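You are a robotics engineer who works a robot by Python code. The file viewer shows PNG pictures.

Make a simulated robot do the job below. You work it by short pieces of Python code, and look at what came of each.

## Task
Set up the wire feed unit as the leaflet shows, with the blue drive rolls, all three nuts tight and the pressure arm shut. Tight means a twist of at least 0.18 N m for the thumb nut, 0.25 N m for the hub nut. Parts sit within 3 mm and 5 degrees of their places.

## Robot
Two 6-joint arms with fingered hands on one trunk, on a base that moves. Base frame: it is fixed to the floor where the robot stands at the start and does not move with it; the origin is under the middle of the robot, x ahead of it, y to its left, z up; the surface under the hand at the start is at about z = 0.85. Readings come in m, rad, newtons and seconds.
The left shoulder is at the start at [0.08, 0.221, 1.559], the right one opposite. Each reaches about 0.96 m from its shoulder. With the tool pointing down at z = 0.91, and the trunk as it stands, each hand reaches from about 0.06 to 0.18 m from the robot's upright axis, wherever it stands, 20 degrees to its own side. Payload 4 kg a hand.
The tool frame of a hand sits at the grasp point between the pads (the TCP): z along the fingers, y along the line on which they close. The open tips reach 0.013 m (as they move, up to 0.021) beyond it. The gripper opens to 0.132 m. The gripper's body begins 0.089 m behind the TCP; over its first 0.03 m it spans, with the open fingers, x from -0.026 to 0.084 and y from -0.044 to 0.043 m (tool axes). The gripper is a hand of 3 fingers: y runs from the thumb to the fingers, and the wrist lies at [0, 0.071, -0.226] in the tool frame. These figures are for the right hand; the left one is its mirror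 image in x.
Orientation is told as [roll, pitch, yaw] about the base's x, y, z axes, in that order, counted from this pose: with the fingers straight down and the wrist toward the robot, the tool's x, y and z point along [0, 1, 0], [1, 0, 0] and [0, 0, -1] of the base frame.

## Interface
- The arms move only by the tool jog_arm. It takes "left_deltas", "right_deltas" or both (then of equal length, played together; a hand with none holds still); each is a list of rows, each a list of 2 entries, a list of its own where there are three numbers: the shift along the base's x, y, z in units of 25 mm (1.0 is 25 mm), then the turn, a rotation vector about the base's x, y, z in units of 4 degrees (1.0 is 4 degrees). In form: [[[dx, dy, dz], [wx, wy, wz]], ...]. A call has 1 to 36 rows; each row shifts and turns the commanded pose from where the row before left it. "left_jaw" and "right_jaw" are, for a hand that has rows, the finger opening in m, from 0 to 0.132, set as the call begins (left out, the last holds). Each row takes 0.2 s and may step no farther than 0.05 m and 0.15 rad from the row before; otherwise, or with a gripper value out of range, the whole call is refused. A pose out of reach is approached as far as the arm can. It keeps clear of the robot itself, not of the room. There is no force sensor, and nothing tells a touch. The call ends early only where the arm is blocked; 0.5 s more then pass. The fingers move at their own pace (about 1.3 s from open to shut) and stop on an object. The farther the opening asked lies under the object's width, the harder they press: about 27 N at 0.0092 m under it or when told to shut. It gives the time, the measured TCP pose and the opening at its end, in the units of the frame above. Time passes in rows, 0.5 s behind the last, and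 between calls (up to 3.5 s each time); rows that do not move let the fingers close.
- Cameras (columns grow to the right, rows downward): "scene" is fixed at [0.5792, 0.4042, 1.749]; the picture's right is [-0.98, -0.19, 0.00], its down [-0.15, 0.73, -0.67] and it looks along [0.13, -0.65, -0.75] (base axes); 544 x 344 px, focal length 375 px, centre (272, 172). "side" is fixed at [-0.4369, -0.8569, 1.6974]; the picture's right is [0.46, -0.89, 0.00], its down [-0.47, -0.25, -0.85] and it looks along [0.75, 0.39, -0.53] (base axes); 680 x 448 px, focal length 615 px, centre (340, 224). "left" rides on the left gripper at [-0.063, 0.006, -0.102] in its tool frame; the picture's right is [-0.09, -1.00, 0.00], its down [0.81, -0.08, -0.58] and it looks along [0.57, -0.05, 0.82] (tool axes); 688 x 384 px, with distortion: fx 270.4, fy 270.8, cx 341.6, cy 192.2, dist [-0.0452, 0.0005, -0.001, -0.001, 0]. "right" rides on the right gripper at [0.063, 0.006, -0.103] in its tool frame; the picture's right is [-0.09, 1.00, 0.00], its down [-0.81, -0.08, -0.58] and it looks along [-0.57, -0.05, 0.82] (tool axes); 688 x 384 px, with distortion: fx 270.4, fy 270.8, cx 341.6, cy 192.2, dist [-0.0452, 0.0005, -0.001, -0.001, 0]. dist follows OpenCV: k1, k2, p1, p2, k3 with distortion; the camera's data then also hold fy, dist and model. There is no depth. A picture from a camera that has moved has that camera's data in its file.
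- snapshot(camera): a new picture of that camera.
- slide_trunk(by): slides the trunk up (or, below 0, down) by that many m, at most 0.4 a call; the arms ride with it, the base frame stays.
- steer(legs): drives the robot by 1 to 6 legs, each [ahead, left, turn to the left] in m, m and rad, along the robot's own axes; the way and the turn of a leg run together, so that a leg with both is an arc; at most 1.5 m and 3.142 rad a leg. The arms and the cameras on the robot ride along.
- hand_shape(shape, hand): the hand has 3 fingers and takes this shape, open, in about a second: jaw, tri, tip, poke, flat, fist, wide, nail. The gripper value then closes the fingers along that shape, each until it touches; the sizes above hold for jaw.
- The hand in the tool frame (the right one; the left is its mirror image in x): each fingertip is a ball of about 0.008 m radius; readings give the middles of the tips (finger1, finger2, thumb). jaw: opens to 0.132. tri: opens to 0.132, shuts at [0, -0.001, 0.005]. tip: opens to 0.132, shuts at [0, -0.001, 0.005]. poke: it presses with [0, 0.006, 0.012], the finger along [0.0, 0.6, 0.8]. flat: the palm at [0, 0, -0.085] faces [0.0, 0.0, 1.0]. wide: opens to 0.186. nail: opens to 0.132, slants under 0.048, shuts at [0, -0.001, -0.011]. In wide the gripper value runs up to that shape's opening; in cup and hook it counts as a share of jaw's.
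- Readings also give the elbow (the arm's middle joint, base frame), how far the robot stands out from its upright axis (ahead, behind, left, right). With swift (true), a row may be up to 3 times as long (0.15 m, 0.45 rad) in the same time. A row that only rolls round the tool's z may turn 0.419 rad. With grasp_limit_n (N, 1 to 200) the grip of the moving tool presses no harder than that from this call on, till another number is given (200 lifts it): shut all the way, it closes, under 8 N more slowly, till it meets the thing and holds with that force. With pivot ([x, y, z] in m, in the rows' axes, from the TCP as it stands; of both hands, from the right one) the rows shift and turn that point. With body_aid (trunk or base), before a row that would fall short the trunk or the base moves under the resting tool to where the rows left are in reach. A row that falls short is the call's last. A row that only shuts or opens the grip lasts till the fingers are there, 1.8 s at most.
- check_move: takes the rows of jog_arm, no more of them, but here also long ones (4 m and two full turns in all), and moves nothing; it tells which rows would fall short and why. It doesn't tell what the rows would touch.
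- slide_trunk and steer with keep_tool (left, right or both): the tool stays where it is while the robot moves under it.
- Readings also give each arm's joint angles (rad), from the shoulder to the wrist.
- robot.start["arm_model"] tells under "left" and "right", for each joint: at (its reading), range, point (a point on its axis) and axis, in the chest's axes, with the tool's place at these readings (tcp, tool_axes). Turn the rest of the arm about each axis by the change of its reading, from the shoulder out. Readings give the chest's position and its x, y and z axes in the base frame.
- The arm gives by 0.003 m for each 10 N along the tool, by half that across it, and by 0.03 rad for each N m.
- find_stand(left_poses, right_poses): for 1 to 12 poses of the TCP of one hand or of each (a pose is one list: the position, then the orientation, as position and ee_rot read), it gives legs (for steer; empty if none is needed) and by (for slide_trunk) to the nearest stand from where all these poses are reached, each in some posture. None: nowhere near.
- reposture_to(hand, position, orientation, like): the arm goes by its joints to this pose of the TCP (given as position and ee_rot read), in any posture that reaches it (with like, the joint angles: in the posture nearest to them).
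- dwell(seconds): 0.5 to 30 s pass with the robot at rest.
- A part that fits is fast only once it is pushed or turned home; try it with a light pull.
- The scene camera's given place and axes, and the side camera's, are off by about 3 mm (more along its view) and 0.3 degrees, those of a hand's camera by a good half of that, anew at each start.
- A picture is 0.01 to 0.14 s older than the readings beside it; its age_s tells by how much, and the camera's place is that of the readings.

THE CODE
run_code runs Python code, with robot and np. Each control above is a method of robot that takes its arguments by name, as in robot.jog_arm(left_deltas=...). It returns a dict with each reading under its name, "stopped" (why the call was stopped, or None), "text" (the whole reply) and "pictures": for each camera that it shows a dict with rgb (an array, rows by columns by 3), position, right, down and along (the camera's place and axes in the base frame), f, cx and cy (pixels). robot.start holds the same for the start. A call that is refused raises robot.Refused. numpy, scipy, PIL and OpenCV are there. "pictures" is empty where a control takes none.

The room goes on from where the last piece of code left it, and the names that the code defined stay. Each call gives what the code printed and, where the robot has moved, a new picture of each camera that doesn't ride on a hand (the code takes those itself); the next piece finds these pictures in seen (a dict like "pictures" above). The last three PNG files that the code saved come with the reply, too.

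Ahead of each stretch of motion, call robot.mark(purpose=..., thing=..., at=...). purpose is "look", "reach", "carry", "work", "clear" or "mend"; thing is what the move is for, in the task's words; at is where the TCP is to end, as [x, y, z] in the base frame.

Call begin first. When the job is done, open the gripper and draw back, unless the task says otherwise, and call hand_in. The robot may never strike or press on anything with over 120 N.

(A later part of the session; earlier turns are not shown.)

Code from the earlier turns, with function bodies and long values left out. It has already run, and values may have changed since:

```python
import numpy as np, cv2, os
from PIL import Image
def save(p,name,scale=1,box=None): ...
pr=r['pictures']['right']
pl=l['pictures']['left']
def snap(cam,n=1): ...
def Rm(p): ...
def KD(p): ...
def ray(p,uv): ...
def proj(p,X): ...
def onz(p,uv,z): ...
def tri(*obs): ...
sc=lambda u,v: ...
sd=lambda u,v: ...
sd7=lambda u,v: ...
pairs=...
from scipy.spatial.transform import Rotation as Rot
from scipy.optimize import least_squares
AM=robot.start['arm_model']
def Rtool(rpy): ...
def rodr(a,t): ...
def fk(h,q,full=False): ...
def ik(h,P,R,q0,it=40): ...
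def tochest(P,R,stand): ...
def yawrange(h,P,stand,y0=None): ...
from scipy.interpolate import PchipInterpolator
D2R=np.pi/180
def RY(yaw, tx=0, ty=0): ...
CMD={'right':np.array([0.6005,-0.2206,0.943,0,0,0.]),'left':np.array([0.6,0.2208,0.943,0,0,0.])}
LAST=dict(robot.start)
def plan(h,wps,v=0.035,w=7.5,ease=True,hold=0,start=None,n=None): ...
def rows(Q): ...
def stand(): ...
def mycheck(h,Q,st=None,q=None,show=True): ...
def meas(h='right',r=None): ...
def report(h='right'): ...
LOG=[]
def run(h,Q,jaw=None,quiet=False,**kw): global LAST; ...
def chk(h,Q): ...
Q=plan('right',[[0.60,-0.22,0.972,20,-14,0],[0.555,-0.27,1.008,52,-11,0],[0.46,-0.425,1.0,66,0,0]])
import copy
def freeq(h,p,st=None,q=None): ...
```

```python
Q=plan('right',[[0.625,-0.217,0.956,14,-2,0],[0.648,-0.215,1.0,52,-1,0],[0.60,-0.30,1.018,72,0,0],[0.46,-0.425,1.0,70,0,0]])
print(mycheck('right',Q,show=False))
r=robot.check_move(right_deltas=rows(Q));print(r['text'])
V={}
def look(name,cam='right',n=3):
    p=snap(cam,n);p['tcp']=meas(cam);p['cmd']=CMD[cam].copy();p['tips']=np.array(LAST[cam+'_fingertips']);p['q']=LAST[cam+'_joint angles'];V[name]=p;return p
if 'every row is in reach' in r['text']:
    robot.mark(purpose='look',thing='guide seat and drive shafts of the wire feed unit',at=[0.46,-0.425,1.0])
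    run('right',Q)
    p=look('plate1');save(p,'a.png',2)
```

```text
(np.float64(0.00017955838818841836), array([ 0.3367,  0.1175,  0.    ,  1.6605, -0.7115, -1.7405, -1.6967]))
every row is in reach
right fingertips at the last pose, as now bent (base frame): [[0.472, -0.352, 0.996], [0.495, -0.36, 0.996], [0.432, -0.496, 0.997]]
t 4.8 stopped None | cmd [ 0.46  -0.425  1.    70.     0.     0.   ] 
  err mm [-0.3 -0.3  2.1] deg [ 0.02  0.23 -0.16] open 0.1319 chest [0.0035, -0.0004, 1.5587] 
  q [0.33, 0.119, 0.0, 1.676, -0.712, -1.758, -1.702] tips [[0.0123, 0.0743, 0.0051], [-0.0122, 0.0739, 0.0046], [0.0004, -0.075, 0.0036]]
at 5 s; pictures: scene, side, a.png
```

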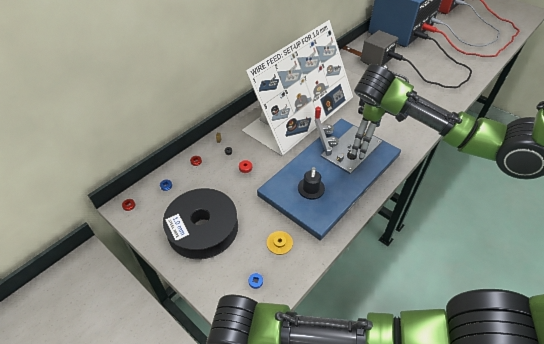

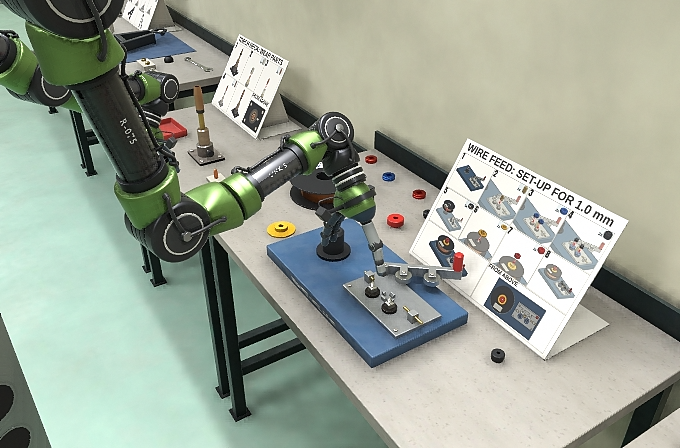

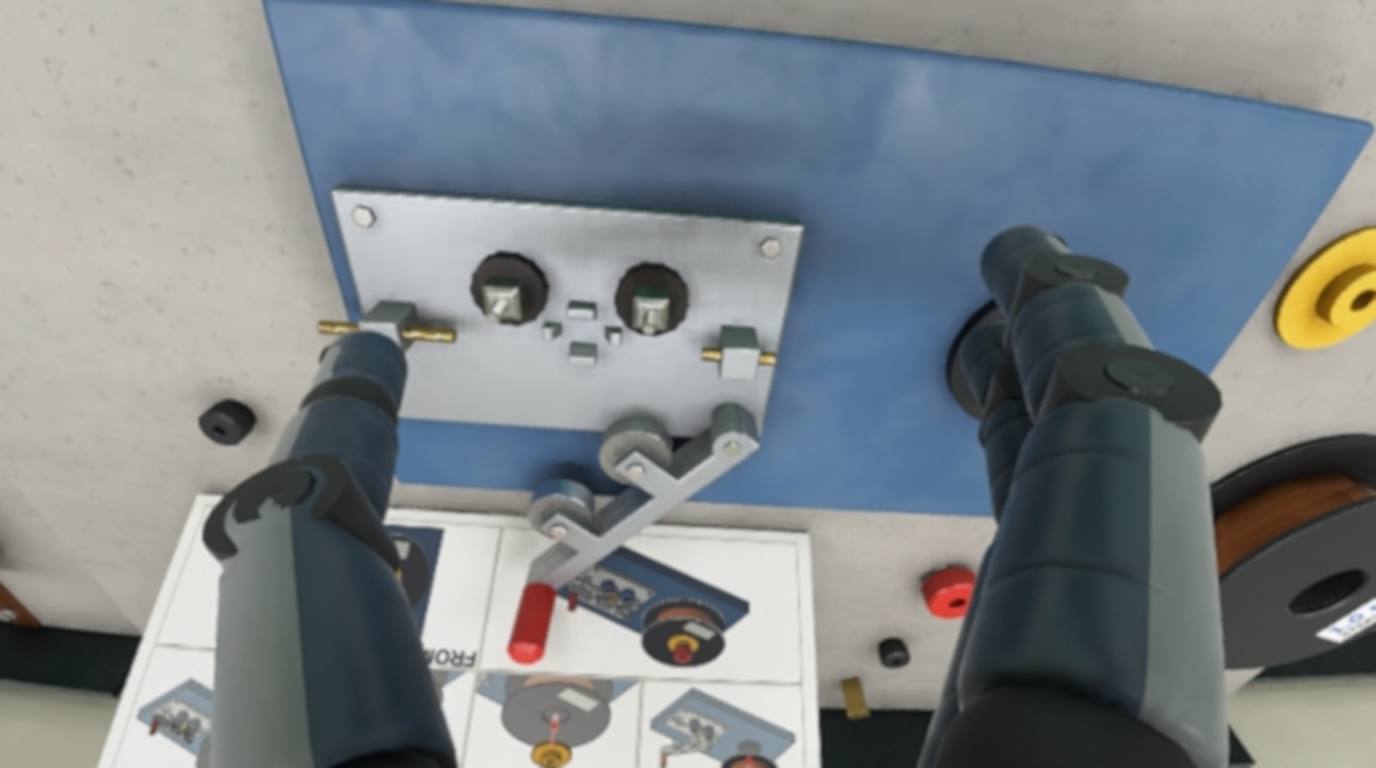

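```python
from PIL import ImageDraw
def zoom(p,box,s,name,pts=None,polys=None,grid=10,gamma=1.0):
    a=np.asarray(p['rgb']).astype(float)/255
    im=Image.fromarray((255*a**gamma).astype(np.uint8)).crop(box);im=im.resize((im.width*s,im.height*s),Image.BICUBIC)
    d=ImageDraw.Draw(im)
    T=lambda u,v:((u+.5-box[0])*s,(v+.5-box[1])*s)
    if grid:
        for u in range(-(-box[0]//grid)*grid,box[2],grid):
            x=T(u,0)[0];d.line([(x,0),(x,8)],fill=(255,255,0));d.text((x+2,8),str(u),fill=(255,255,0))
        for v in range(-(-box[1]//grid)*grid,box[3],grid):
            y=T(0,v)[1];d.line([(0,y),(8,y)],fill=(255,255,0));d.text((10,y-5),str(v),fill=(255,255,0))
    for q in (pts if pts is not None else []):
        x,y=T(*q);d.line([(x-5,y),(x+5,y)],fill=(255,0,255));d.line([(x,y-5),(x,y+5)],fill=(255,0,255))
    for k,pl_ in enumerate(polys or []):
        d.line([T(*q) for q in pl_],fill=[(255,0,0),(0,255,0),(0,255,255),(255,0,255),(255,160,0)][k%5],width=1)
    im.save(name)
    return lambda x,y:(x/s+box[0]-.5,y/s+box[1]-.5)
p=look('plate1',n=8)
Z1=zoom(p,(225,115,355,195),11,'a.png')
S1=snap('scene',6);D1=snap('side',6)
Z2=zoom(D1,(335,255,445,345),12,'b.png')
Z3=zoom(p,(240,255,500,384),6,'c.png')
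```

```text
at 5 s; pictures: a.png, b.png, c.png
```

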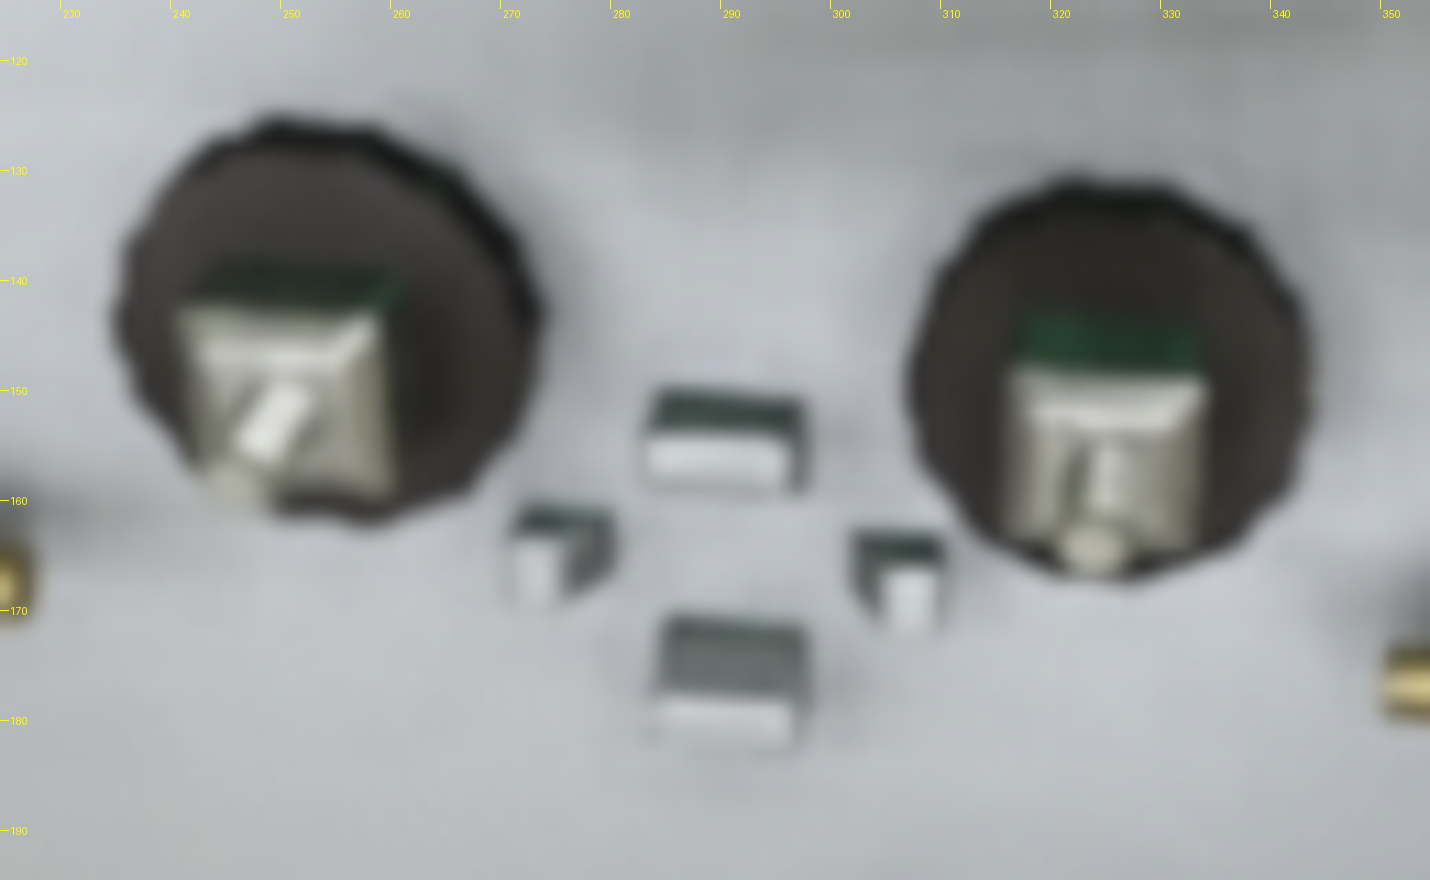

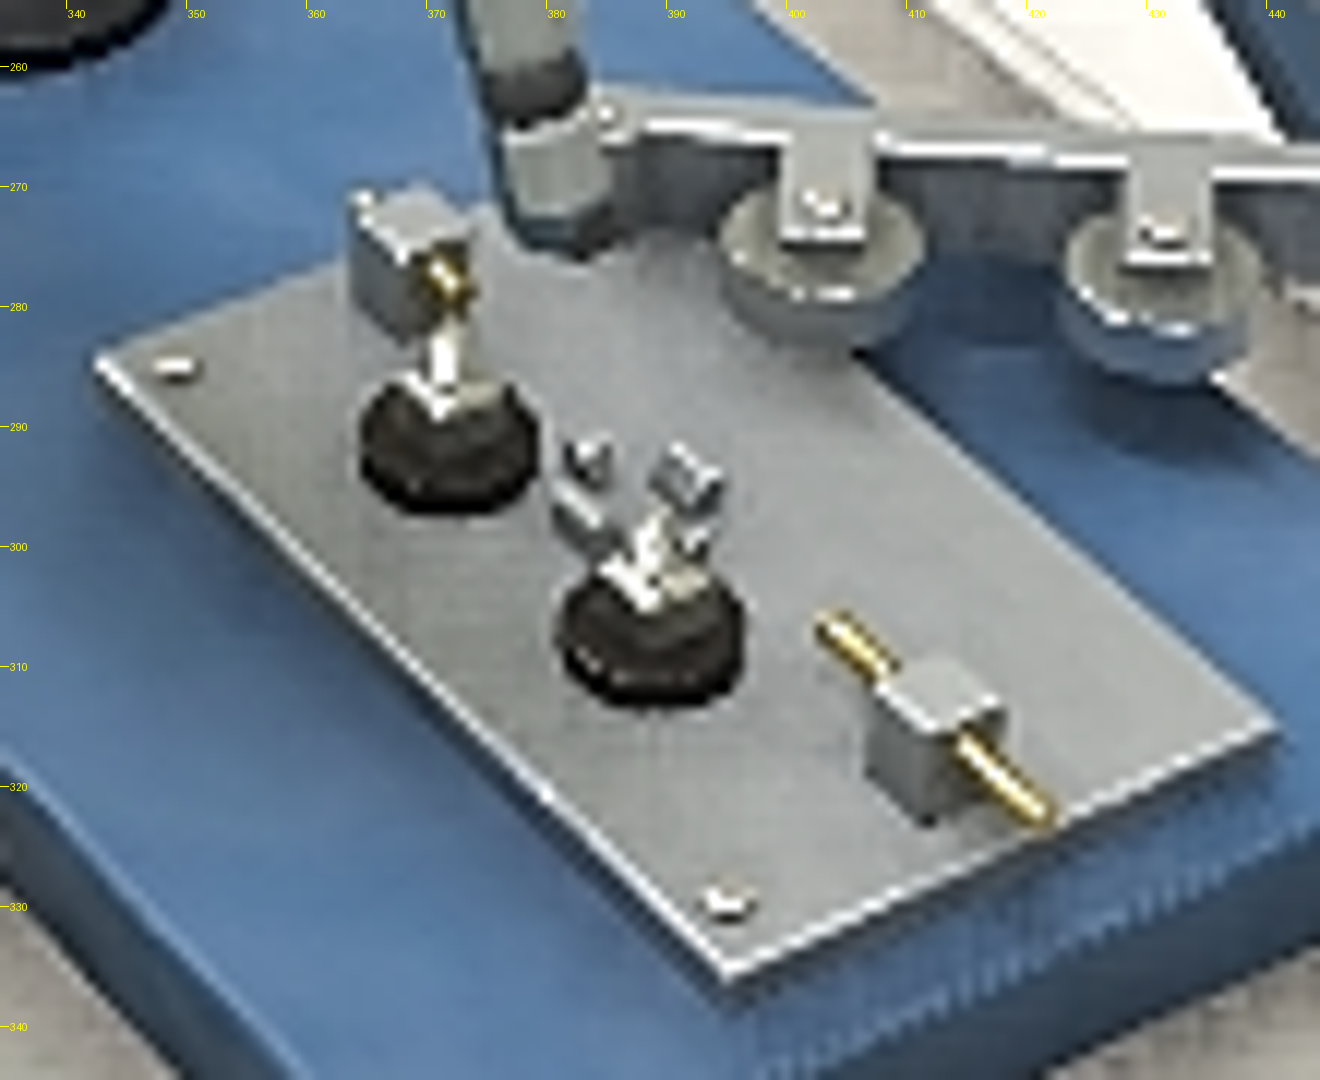

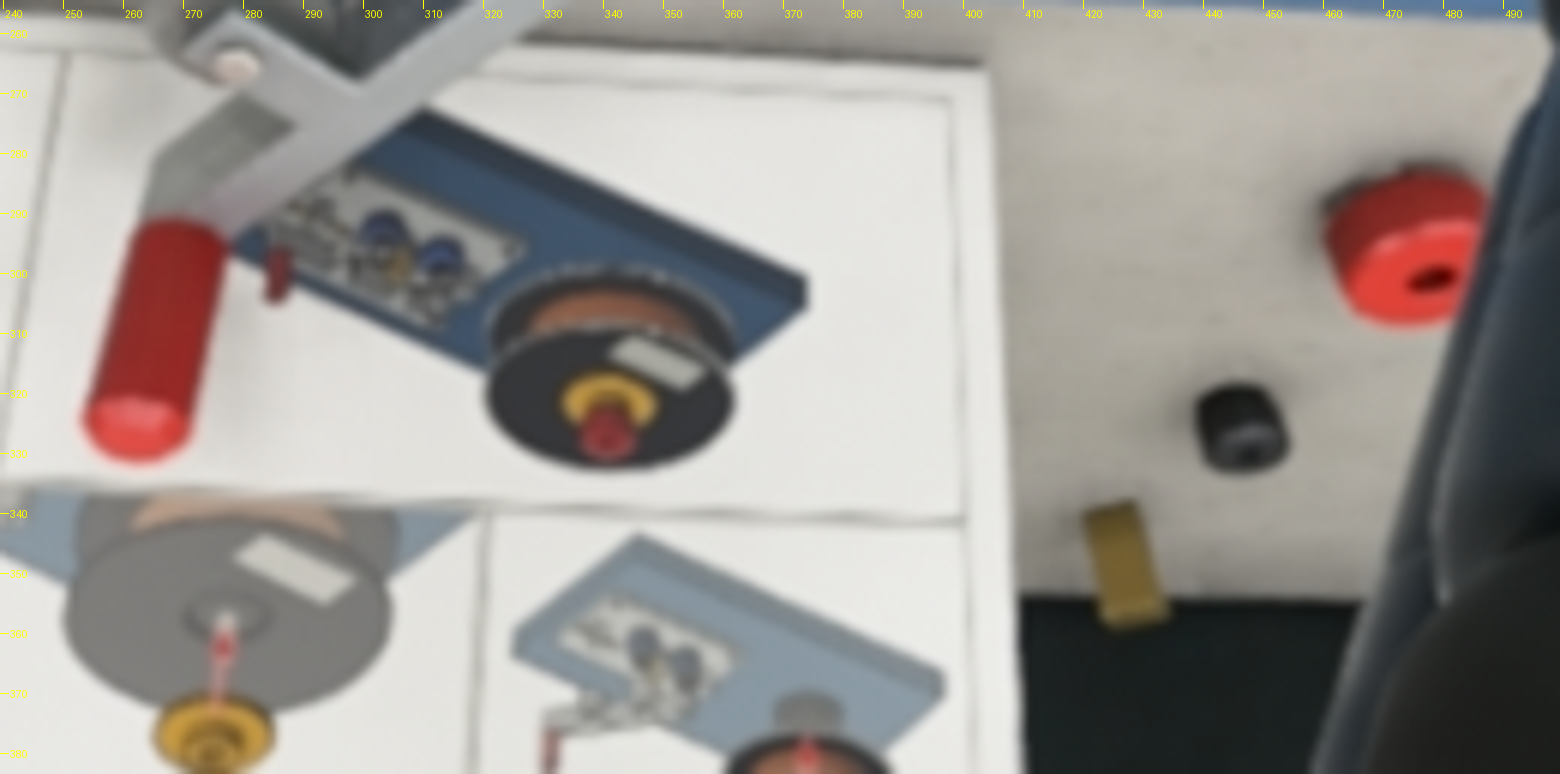

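```python
V['start']=dict(pr,tcp=meas('right',robot.start))
def tiles(items,name,half=12,s=10,cols=6,gamma=1.0):
    # items: (label,pic,uv); shows the spot with a cross; each tile is 2*half px wide
    n=len(items);W=2*half*s;out=Image.new('RGB',(W*min(cols,n),W*((n+cols-1)//cols)))
    for i,(lab,p,uv) in enumerate(items):
        a=np.asarray(p['rgb']).astype(np.float32)
        M=np.array([[1/s,0,uv[0]-(W/2)/s],[0,1/s,uv[1]-(W/2)/s]])
        t=cv2.warpAffine(a,M,(W,W),flags=cv2.INTER_CUBIC|cv2.WARP_INVERSE_MAP)
        im=Image.fromarray((255*(np.clip(t,0,255)/255)**gamma).astype(np.uint8));d=ImageDraw.Draw(im);c=W//2
        for e in ((c-14,c,c-4,c),(c+4,c,c+14,c),(c,c-14,c,c-4),(c,c+4,c,c+14)): d.line(e,fill=(255,0,255))
        d.rectangle((0,0,W-1,W-1),outline=(0,0,0));d.text((3,3),'%s %.1f %.1f'%(lab,*uv),fill=(255,0,0))
        out.paste(im,((i%cols)*W,(i//cols)*W))
    out.save(name)
V['scene']=S1;V['side']=D1
h2=lambda u,v:(u/2-.5,v/2-.5)
OBS={'boltR':{'plate1':h2(363,216),'side':Z2(727,900)},
'boltL':{'plate1':h2(770,247),'side':Z2(176,366),'start':h2(501,619),'scene':sc(1041,635)},
'plFL':{'plate1':h2(803,226),'side':Z2(95,362),'start':h2(492,597),'scene':sc(1042,650)},
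'plFR':{'plate1':h2(333,190),'side':Z2(730,975)},
'baFL':{'plate1':h2(1372,126),'side':sd(187,530),'start':h2(470,5),'scene':sc(922,905)},
'knob':{'plate1':Z3(137,430),'side':sd(1143,570),'scene':sc(912,392)},
'pivot':{'plate1':h2(733,448),'side':Z2(605,117),'start':h2(651,708),'scene':(324.5,152.5)},
'pinA':{'plate1':h2(637,469),'side':Z2(825,203),'start':h2(650,748)},
'pinB':{'plate1':Z3(237,66),'side':Z2(1163,231)},
'studR':{'plate1':Z1(238,490),'side':Z2(655,517)},
'studL':{'plate1':Z1(1093,549),'side':Z2(445,330),'start':h2(516,723)},
'hub':{'side':sd(515,394),'start':h2(710,668),'scene':(313,170)},
'hubnut':{'plate1':Z3(1431,279),'side':sd(828,389),'scene':sc(622,619)},
'nut1':{'plate1':Z3(1251,454),'start':h2(1238,549),'scene':sc(554,558)},
'nut2':{'plate1':h2(221,430),'side':sd7(618,1522),'scene':(361.2,109)},
'yellow':{'plate1':h2(1364,300),'side':(281.5,226),'scene':sc(760,921)},
'spool':{'plate1':h2(1328,592),'scene':sc(441,827)},
'lfBL':{'plate1':Z3(987,68),'start':h2(906,585),'side':sd(895,568),'scene':(282,155)}}
it=[(k+':'+v,V[v],uv) for k in OBS for v,uv in OBS[k].items()]
tiles(it[:24],'a.png');tiles(it[24:48],'b.png');tiles(it[48:],'c.png')
```

```text
at 5 s; pictures: a.png, b.png, c.png
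```

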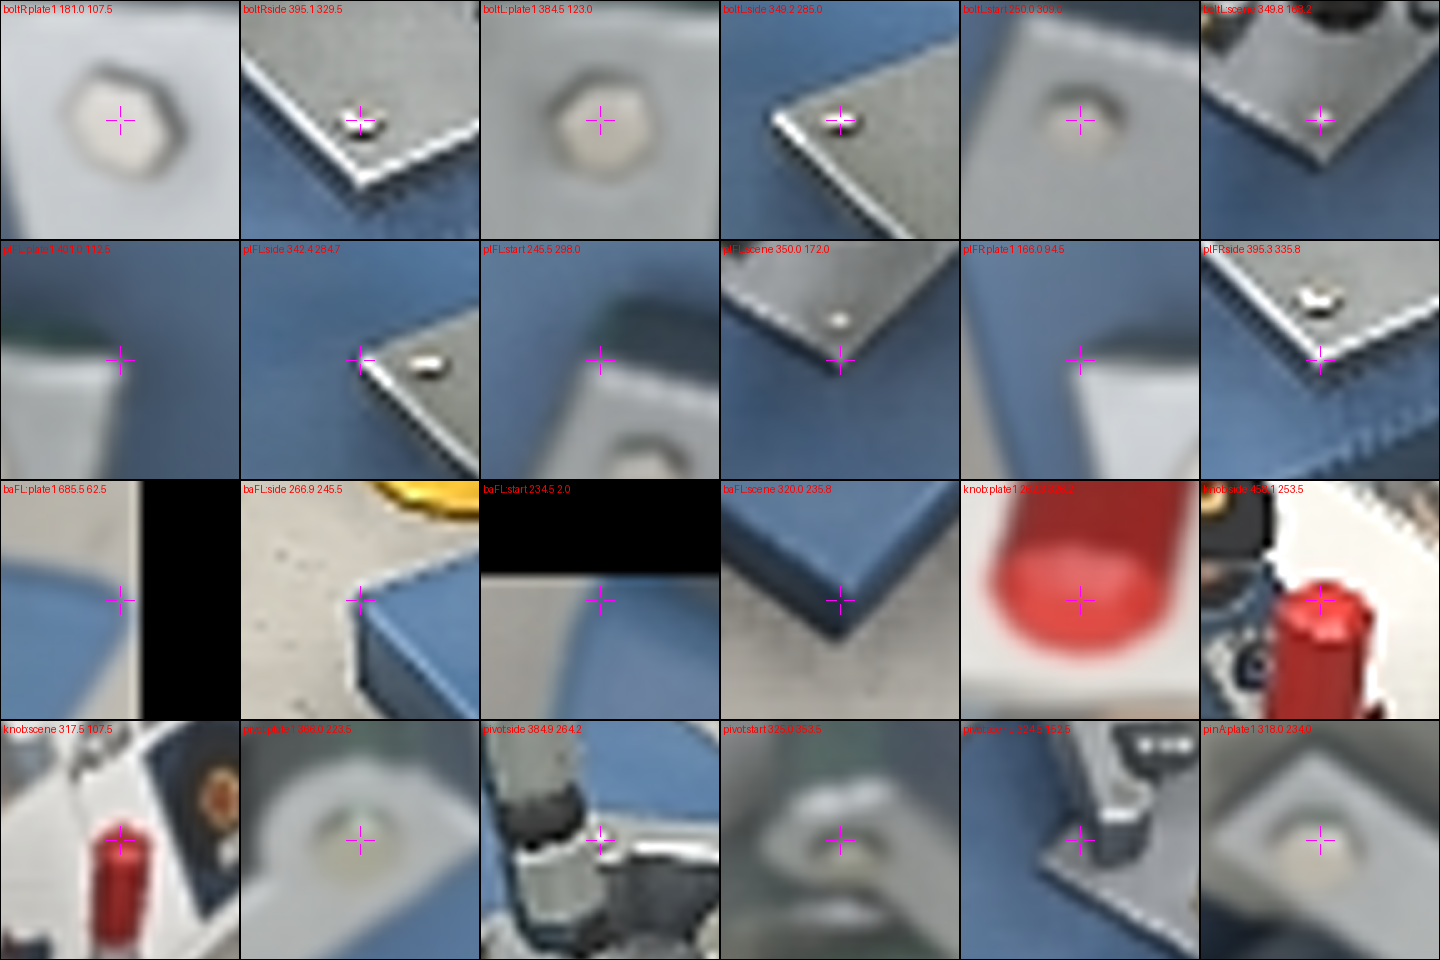

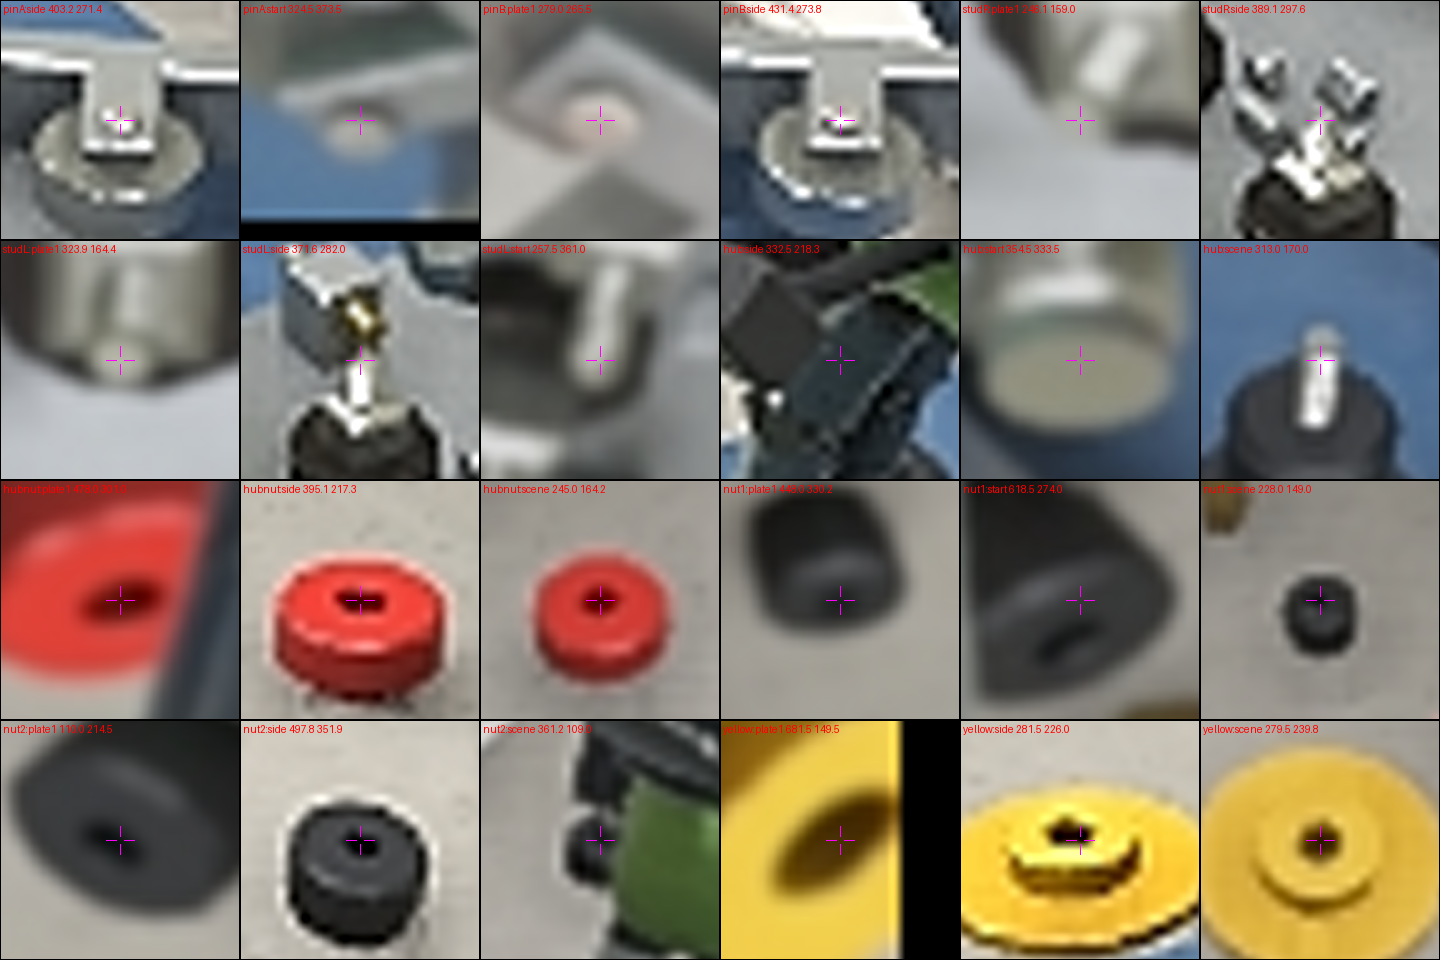

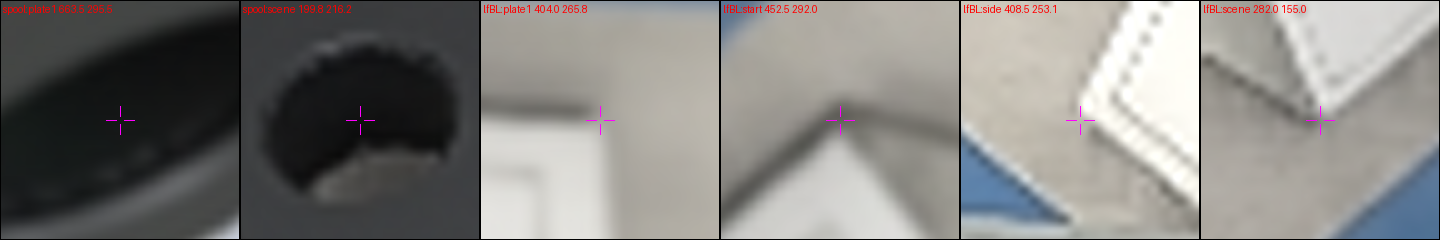

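```python
def adj(k,v,du,dv): OBS[k][v]=(OBS[k][v][0]+du,OBS[k][v][1]+dv)
adj('boltR','plate1',0,.5);adj('boltL','plate1',.4,.7);adj('boltL','start',.3,.8);adj('plFL','plate1',.3,.3);adj('plFL','start',-.8,.1);adj('plFR','plate1',-1,.3);adj('plFR','side',0,.4)
adj('baFL','plate1',1.2,-.5);del OBS['baFL']['start'];adj('knob','side',.2,.6);adj('knob','scene',.2,.5);adj('pivot','plate1',0,.9);adj('pivot','start',.4,2);del OBS['pivot']['scene']
adj('pinA','plate1',-.6,1.5);adj('pinA','start',0,1.7);adj('pinB','plate1',0,.5);adj('studL','start',-.5,1);adj('hub','start',-.3,2.5);adj('hub','scene',.2,-2.2)
adj('nut1','plate1',0,.6);adj('nut1','start',-1,4);adj('nut1','scene',0,.7);adj('nut2','plate1',-.7,.3);del OBS['nut2']['scene'];adj('yellow','plate1',-.5,0);adj('yellow','side',-1,-.6)
adj('spool','scene',0,.3);adj('spool','plate1',0,.3);adj('lfBL','plate1',0,-.5);adj('lfBL','start',0,1);adj('lfBL','scene',.3,0)
OBS['lfTL']={'scene':pairs['lfTL'][0],'side':pairs['lfTL'][1]};OBS['lfTR']={'scene':pairs['lfTR'][0],'side':pairs['lfTR'][1]}
for k in ('red1','blue1','red2','blue2','corner2','corner3'): OBS[k]={'scene':pairs[k][0],'side':pairs[k][1]}
OBS['guideTop']={'plate1':Z3(1135,613),'start':h2(1286,619),'scene':sc(513,496)}
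def corrected(p,dt,dr):
    q=dict(p);R=Rm(p)@Rot.from_rotvec(dr).as_matrix().T
    q['position']=np.array(p['position'])+dt;q['right'],q['down'],q['along']=R;return q
HE=np.zeros(6)
def handcam(p,he=None,e=np.zeros(6)):
    he=HE if he is None else he;Rt=p['tcp'][1]
    return corrected(p,Rt@he[:3]+e[:3],Rt@he[3:]+e[3:])
def bundle(extra=None,sp=0.0008,sr=0.002,verbose=True):
    global HE,PT,C
    views=sorted({v for k in OBS for v in OBS[k]});keys=[k for k in OBS if len(OBS[k])>1]
    X0=np.array([tri(*[(V[v],uv) for v,uv in OBS[k].items()])[0] for k in keys])
    def cams(x):
        out={}
        for i,v in enumerate(views):
            e=x[6+6*i:12+6*i]
            out[v]=handcam(V[v],x[:6],e) if 'tcp' in V[v] else corrected(V[v],e[:3],e[3:])
        return out
    n0=6+6*len(views)
    def res(x):
        c=cams(x);X=x[n0:].reshape(-1,3);r=[x[:3]/0.0018,x[3:6]/0.003]
        for i,v in enumerate(views):
            e=x[6+6*i:12+6*i]
            r+=[e[:3]/sp,e[3:]/sr] if 'tcp' in V[v] else [e[:3]/0.004,e[3:]/0.0052]
            idx=[j for j,k in enumerate(keys) if v in OBS[k]]
            if idx: r.append(((np.atleast_2d(proj(c[v],X[idx]))-np.array([OBS[keys[j]][v] for j in idx]))/0.4).ravel())
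        if extra: r.append(np.array(extra(dict(zip(keys,X)),c,x[:6])).ravel())
        return np.concatenate(r)
    s=least_squares(res,np.r_[np.zeros(n0),X0.ravel()],loss='soft_l1',f_scale=2,x_scale=0.001)
    x=s.x;HE=x[:6].copy();C=cams(x);PT=dict(zip(keys,x[n0:].reshape(-1,3)))
    cov=np.linalg.inv(s.jac.T@s.jac);sd_=np.sqrt(np.diag(cov))
    print('HE mm',(HE[:3]*1e3).round(2),'deg',(HE[3:]/D2R).round(2),'sd',(sd_[:3]*1e3).round(2),(sd_[3:6]/D2R).round(2),'cost',round(s.cost,1))
    for i,v in enumerate(views): print(v,(x[6+6*i:9+6*i]*1e3).round(1),(x[9+6*i:12+6*i]/D2R).round(2))
    if verbose:
        for j,k in enumerate(keys): print(k,PT[k],(sd_[n0+3*j:n0+3*j+3]*1e3).round(1),{v:round(float(np.linalg.norm(proj(C[v],PT[k])-uv)),1) for v,uv in OBS[k].items()})
bundle()
```

```text
HE mm [-1.98 -0.16  0.18] deg [-0.04 -0.01  0.12] sd [1.22 1.03 1.69] [0.12 0.13 0.13] cost 21.8
plate1 [ 0.2  0.1 -0.2] [-0.01 -0.   -0.  ]
scene [-2.9  3.6 -0.2] [0.13 0.15 0.03]
side [ 1.5 -1.3  1.2] [ 0.01  0.08 -0.14]
start [-0.2 -0.2  0.2] [ 0.01 -0.02 -0.05]
boltR [ 0.4074 -0.542   0.8927] [1.3 1.3 2.1] {'plate1': 0.1, 'side': 0.2}
boltL [ 0.4907 -0.4009  0.8925] [1.2 1.1 2.1] {'plate1': 0.2, 'side': 0.0, 'start': 0.2, 'scene': 0.3}
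plFL [ 0.4889 -0.3857  0.8894] [1.2 1.1 2.1] {'plate1': 0.1, 'side': 0.1, 'start': 0.1, 'scene': 0.4}
plFR [ 0.3936 -0.5483  0.8893] [1.4 1.3 2.1] {'plate1': 0.0, 'side': 0.1}
baFL [ 0.5524 -0.1507  0.8775] [1.4 1.6 2.2] {'plate1': 0.3, 'side': 0.8, 'scene': 0.4}
knob [ 0.617  -0.5934  0.9545] [1.5 1.4 2.1] {'plate1': 0.3, 'side': 0.4, 'scene': 0.4}
pivot [ 0.5622 -0.4499  0.918 ] [1.2 1.1 2.1] {'plate1': 0.3, 'side': 0.6, 'start': 0.3}
pinA [ 0.5547 -0.4963  0.919 ] [1.2 1.2 2.1] {'plate1': 0.2, 'side': 0.2, 'start': 0.2}
pinB [ 0.5749 -0.5525  0.9195] [1.5 1.3 2.3] {'plate1': 0.2, 'side': 0.6}
studR [ 0.4591 -0.5059  0.921 ] [1.3 1.3 2.2] {'plate1': 0.1, 'side': 0.3}
studL [ 0.4893 -0.4545  0.9204] [1.2 1.1 2.1] {'plate1': 0.3, 'side': 0.6, 'start': 0.2}
hub [ 0.5989 -0.3047  0.9718] [1.  1.4 2. ] {'side': 0.1, 'start': 0.1, 'scene': 0.5}
hubnut [ 0.8164 -0.3698  0.8724] [1.8 1.3 2.5] {'plate1': 0.2, 'side': 0.4, 'scene': 0.2}
nut1 [ 0.8908 -0.4299  0.8677] [1.8 1.5 2.5] {'plate1': 0.3, 'start': 0.1, 'scene': 0.7}
nut2 [ 0.4633 -0.7299  0.8679] [1.5 1.6 2.2] {'plate1': 0.2, 'side': 0.4}
yellow [ 0.6597 -0.1239  0.8655] [1.5 1.6 2.4] {'plate1': 0.1, 'side': 0.4, 'scene': 0.1}
spool [ 0.8823 -0.13    0.9043] [1.9 1.6 2.6] {'plate1': 0.1, 'scene': 0.2}
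lfBL [ 0.7103 -0.4494  0.855 ] [1.3 1.3 2.4] {'plate1': 0.6, 'start': 0.4, 'side': 0.5, 'scene': 0.3}
lfTL [ 0.8388 -0.5241  1.1177] [1.9 1.6 2.3] {'scene': 0.2, 'side': 0.2}
lfTR [ 0.6281 -0.8867  1.1175] [2.2 1.9 2.4] {'scene': 0.2, 'side': 0.1}
red1 [ 1.1188 -0.1606  0.8637] [2.6 2.  3.3] {'scene': 0.0, 'side': 0.0}
blue1 [ 1.0401 -0.2528  0.8633] [2.3 1.8 3.1] {'scene': 0.0, 'side': 0.0}
red2 [ 0.9831 -0.3694  0.8635] [2.2 1.8 3. ] {'scene': 0.1, 'side': 0.1}
blue2 [ 0.6988 -0.0012  0.8633] [1.8 1.8 2.8] {'scene': 0.0, 'side': 0.0}
corner2 [ 0.7554 -0.2706  0.8785] [1.7 1.6 2.6] {'scene': 0.3, 'side': 0.3}
corner3 [ 0.3329 -0.527   0.8793] [1.7 1.5 2.4] {'scene': 0.3, 'side': 0.2}
guideTop [ 0.9396 -0.4803  0.8809] [2.  1.7 2.6] {'plate1': 0.3, 'start': 0.3, 'scene': 0.5}
at 5 s; pictures: none, as the robot has not moved
```

```python
PH=-30.53*D2R;ea=np.array([np.cos(PH),np.sin(PH),0]);eb=np.array([-np.sin(PH),np.cos(PH),0]);ez=np.array([0,0,1.])
O=(PT['studR']+PT['studL'])/2;O[2]=0
U=lambda X:np.array([(X-O)@ea,(X-O)@eb,X[2]])*1e3
Wd=lambda a,b,z:O+ea*a/1e3+eb*b/1e3+ez*z/1e3
c=C['plate1']
print('bases');
for xy in ((658,388),(805,398),(668,616),(808,622),(530,505),(612,510),(615,570),(853,530),(940,533),(855,590)): print(xy,U(onz(c,Z1(*xy),0.8893)).round(1))
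for z in (0.897,0.899):
  print('tops',z)
  for xy in ((645,437),(790,440),(645,476),(788,480),(657,697),(793,702),(655,738),(793,744),(512,538),(565,540),(513,600),(565,603),(883,568),(938,570),(883,628),(935,630)): print(xy,U(onz(c,Z1(*xy),z)).round(1))
for k in PT: print(k,U(PT[k]).round(1))
def circ(X,r,n=48): t=np.linspace(0,2*np.pi,n+1);return np.array(X)+r*np.c_[np.cos(t),np.sin(t),0*t]
sp=PT['spool']
Za=zoom(S1,(150,170,250,270),12,'a.png',polys=[proj(C['scene'],circ(sp,0.1)),proj(C['scene'],circ(sp,0.09)),proj(C['scene'],circ(sp,0.025)),proj(C['scene'],circ([sp[0],sp[1],0.853],0.1))])
Zb=zoom(V['start'],(600,255,670,325),14,'b.png')
Zc=zoom(S1,(205,122,255,177),18,'c.png')
```

```text
bases
(658, 388) [  5.9  -6.4 889.3]
(805, 398) [  5.8   5.2 889.3]
(668, 616) [ 26.9  -6.3 889.3]
(808, 622) [ 26.5   5.4 889.3]
(530, 505) [ 17.3 -17.3 889.3]
(612, 510) [ 17.2 -10.6 889.3]
(615, 570) [ 22.8 -10.6 889.3]
(853, 530) [ 17.4   9.1 889.3]
(940, 533) [ 17.1  16.2 889.3]
(855, 590) [ 23.1   9.3 889.3]
tops 0.897
(645, 437) [  6.3  -6.1 897. ]
(790, 440) [  5.6   5.1 897. ]
(645, 476) [  9.7  -6.2 897. ]
(788, 480) [  9.1   4.9 897. ]
(657, 697) [ 30.  -6. 897.]
(793, 702) [ 29.6   5.1 897. ]
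(655, 738) [ 34.1  -6.3 897. ]
(793, 744) [ 33.7   5.1 897. ]
(512, 538) [ 16.1 -17.  897. ]
(565, 540) [ 15.9 -12.8 897. ]
(513, 600) [ 21.8 -17.3 897. ]
(565, 603) [ 21.7 -13.1 897. ]
(883, 568) [ 16.4  12.4 897. ]
(938, 570) [ 16.2  16.8 897. ]
(883, 628) [ 21.9  12.5 897. ]
(935, 630) [ 21.8  16.6 897. ]
tops 0.899
(645, 437) [  5.2  -5.7 899. ]
(790, 440) [  4.6   5.4 899. ]
(645, 476) [  8.6  -5.8 899. ]
(788, 480) [  8.    5.2 899. ]
(657, 697) [ 28.8  -5.6 899. ]
(793, 702) [ 28.3   5.4 899. ]
(655, 738) [ 32.8  -5.9 899. ]
(793, 744) [ 32.4   5.4 899. ]
(512, 538) [ 15.  -16.5 899. ]
(565, 540) [ 14.8 -12.3 899. ]
(513, 600) [ 20.6 -16.8 899. ]
(565, 603) [ 20.5 -12.6 899. ]
(883, 568) [ 15.2  12.6 899. ]
(938, 570) [ 15.  17. 899.]
(883, 628) [ 20.7  12.7 899. ]
(935, 630) [ 20.6  16.8 899. ]
boltR [-26.2 -87.1 892.7]
boltL [-26.   76.7 892.5]
plFL [-35.3  88.9 889.4]
plFR [-34.8 -99.6 889.3]
baFL [-100.   323.5  877.5]
knob [180.5 -25.  954.5]
pivot [ 60.4  70.8 918. ]
pinA [ 77.6  27.1 919. ]
pinB [123.5 -11.1 919.5]
studR [  0.1 -29.8 921. ]
studL [ -0.1  29.8 920.4]
hub [ 18.3 214.5 971.8]
hubnut [238.7 268.9 872.4]
nut1 [333.3 255.  867.7]
nut2 [ 117.5 -220.6  867.9]
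yellow [-21.2 401.2 865.5]
spool [173.7 509.  904.3]
lfBL [187.8 146.5 855. ]
lfTL [ 336.4  147.4 1117.7]
lfTR [ 339.1 -272.  1117.5]
red1 [392.9 602.7 863.7]
blue1 [372.  483.4 863.3]
red2 [382.1 354.  863.5]
blue2 [-49.9 526.7 863.3]
corner2 [135.8 323.4 878.5]
corner3 [ -97.9 -112.1  879.3]
guideTop [401.  236.4 880.9]
at 5 s; pictures: a.png, b.png, c.png
```

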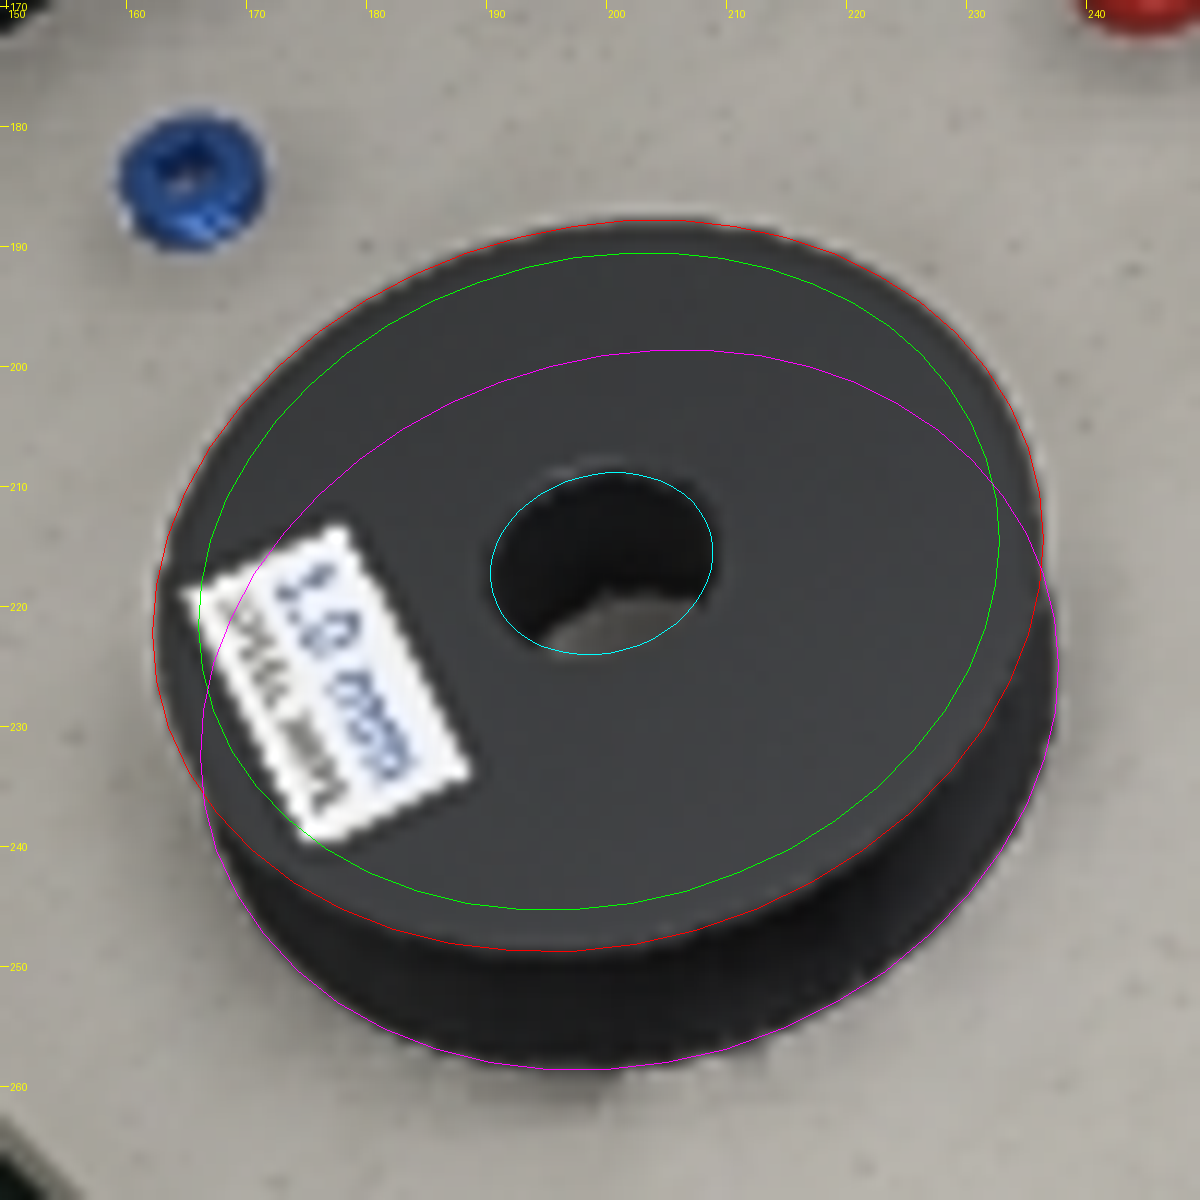

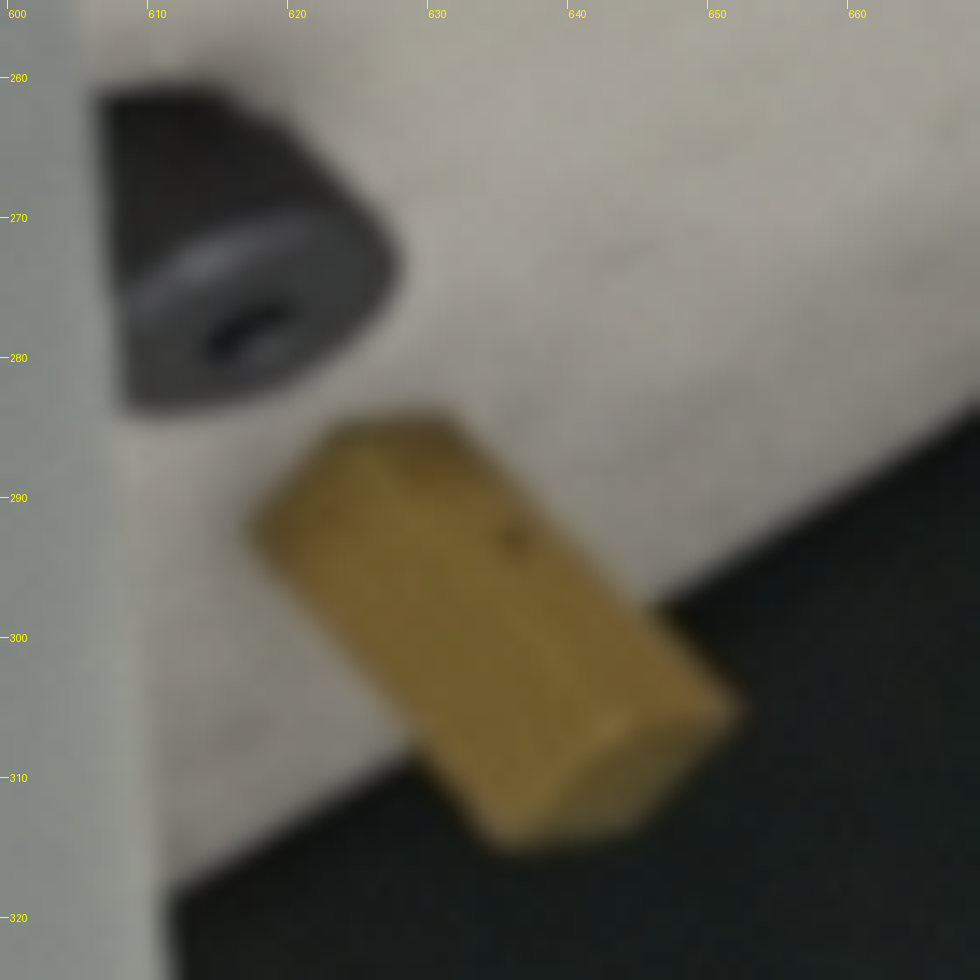

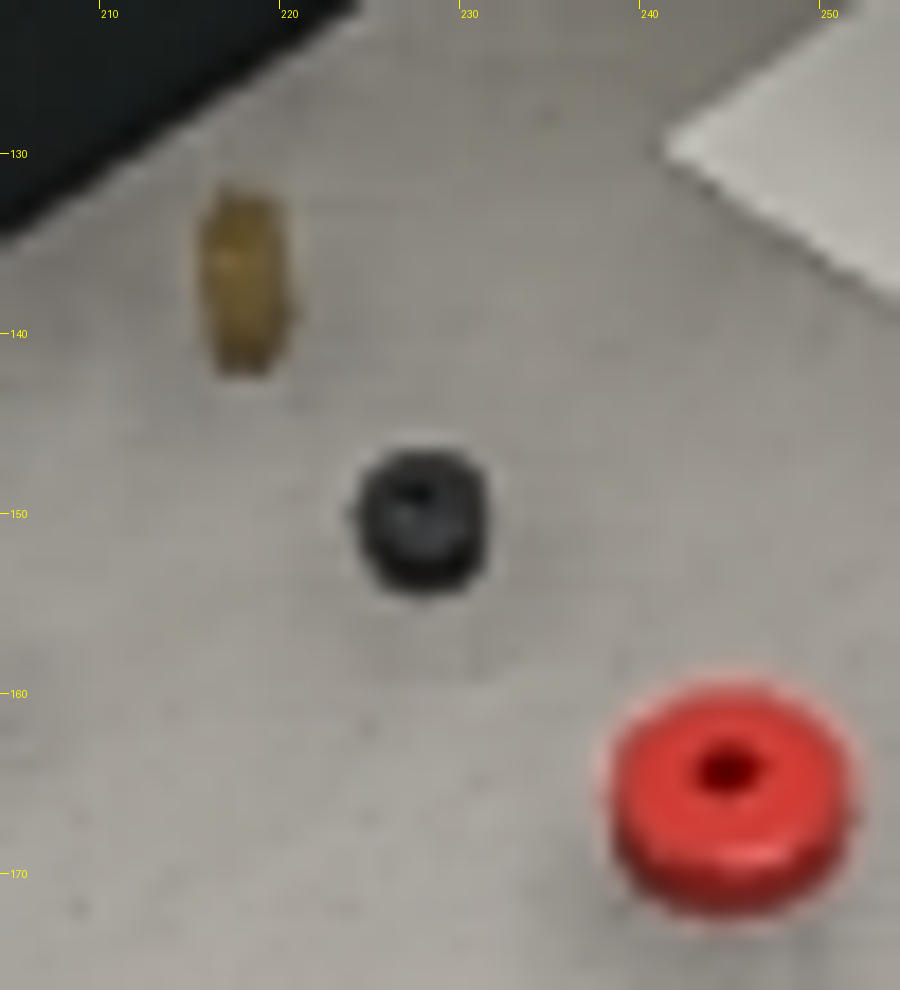

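```python
c=C['start']
g=[onz(c,Zb(*xy),0.881) for xy in ((505,853),(625,722),(745,708),(632,835))]
for i in range(4):
    d=g[(i+1)%4]-g[i];print(g[i],U(g[i]).round(1),'len',round(np.linalg.norm(d)*1e3,1),'dir',round(np.degrees(np.arctan2(d[1],d[0])),1))
for z in (0.85,0.852): print([onz(c,Zb(*xy),z) for xy in ((245,525),(335,422),(450,410))])
# backsplash, wall, table edge
for uv in ((50,795),(350,600),(660,372)): print('backsplash foot',U(onz(C['scene'],sc(*uv),0.852)))
print('backsplash foot',U(onz(C['plate1'],Z3(1250,600),0.852)),U(onz(C['plate1'],h2(60,628),0.852)))
for uv in ((820,1190),(1310,610),(30,795)): print('edge',U(onz(C['scene'],sc(*uv),0.852)))
print('column',tri((pr,h2(170,62)),(pl,h2(1188,58))))
print('robot',U(np.zeros(3)))
zoom(V['start'],(0,0,160,90),6,'a.png',gamma=0.6);zoom(pl,(440,0,688,90),5,'b.png',gamma=0.6)
zoom(S1,(235,10,365,160),9,'c.png')
```

```text
[ 0.9376 -0.493   0.881 ] [405.7 224.4 881. ] len 20.2 dir 91.7
[ 0.937  -0.4729  0.881 ] [395.  241.4 881. ] len 11.3 dir -0.9
[ 0.9484 -0.473   0.881 ] [404.8 247.1 881. ] len 19.6 dir -86.4
[ 0.9496 -0.4926  0.881 ] [415.8 230.8 881. ] len 12.0 dir -178.1
[array([ 0.9351, -0.4882,  0.85  ]), array([ 0.9358, -0.4728,  0.85  ]), array([ 0.9471, -0.4729,  0.85  ])]
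[array([ 0.9318, -0.4848,  0.852 ]), array([ 0.9324, -0.4696,  0.852 ]), array([ 0.9436, -0.4697,  0.852 ])]
backsplash foot [442.5409 662.5493 852.    ]
backsplash foot [434.7632 390.3015 852.    ]
backsplash foot [451.9272   2.3019 852.    ]
backsplash foot [456.2639 300.1572 852.    ] [ 398.1084 -507.8445  852.    ]
edge [-166.5694  512.0721  852.    ]
edge [-159.2007 -127.5475  852.    ]
edge [453.4752 672.3524 852.    ]
column (array([-3.0918, -0.022 , -3.3359]), [0.0323, 0.0323])
robot [-652.3669  172.7442    0.    ]
at 5 s; pictures: a.png, b.png, c.png
```

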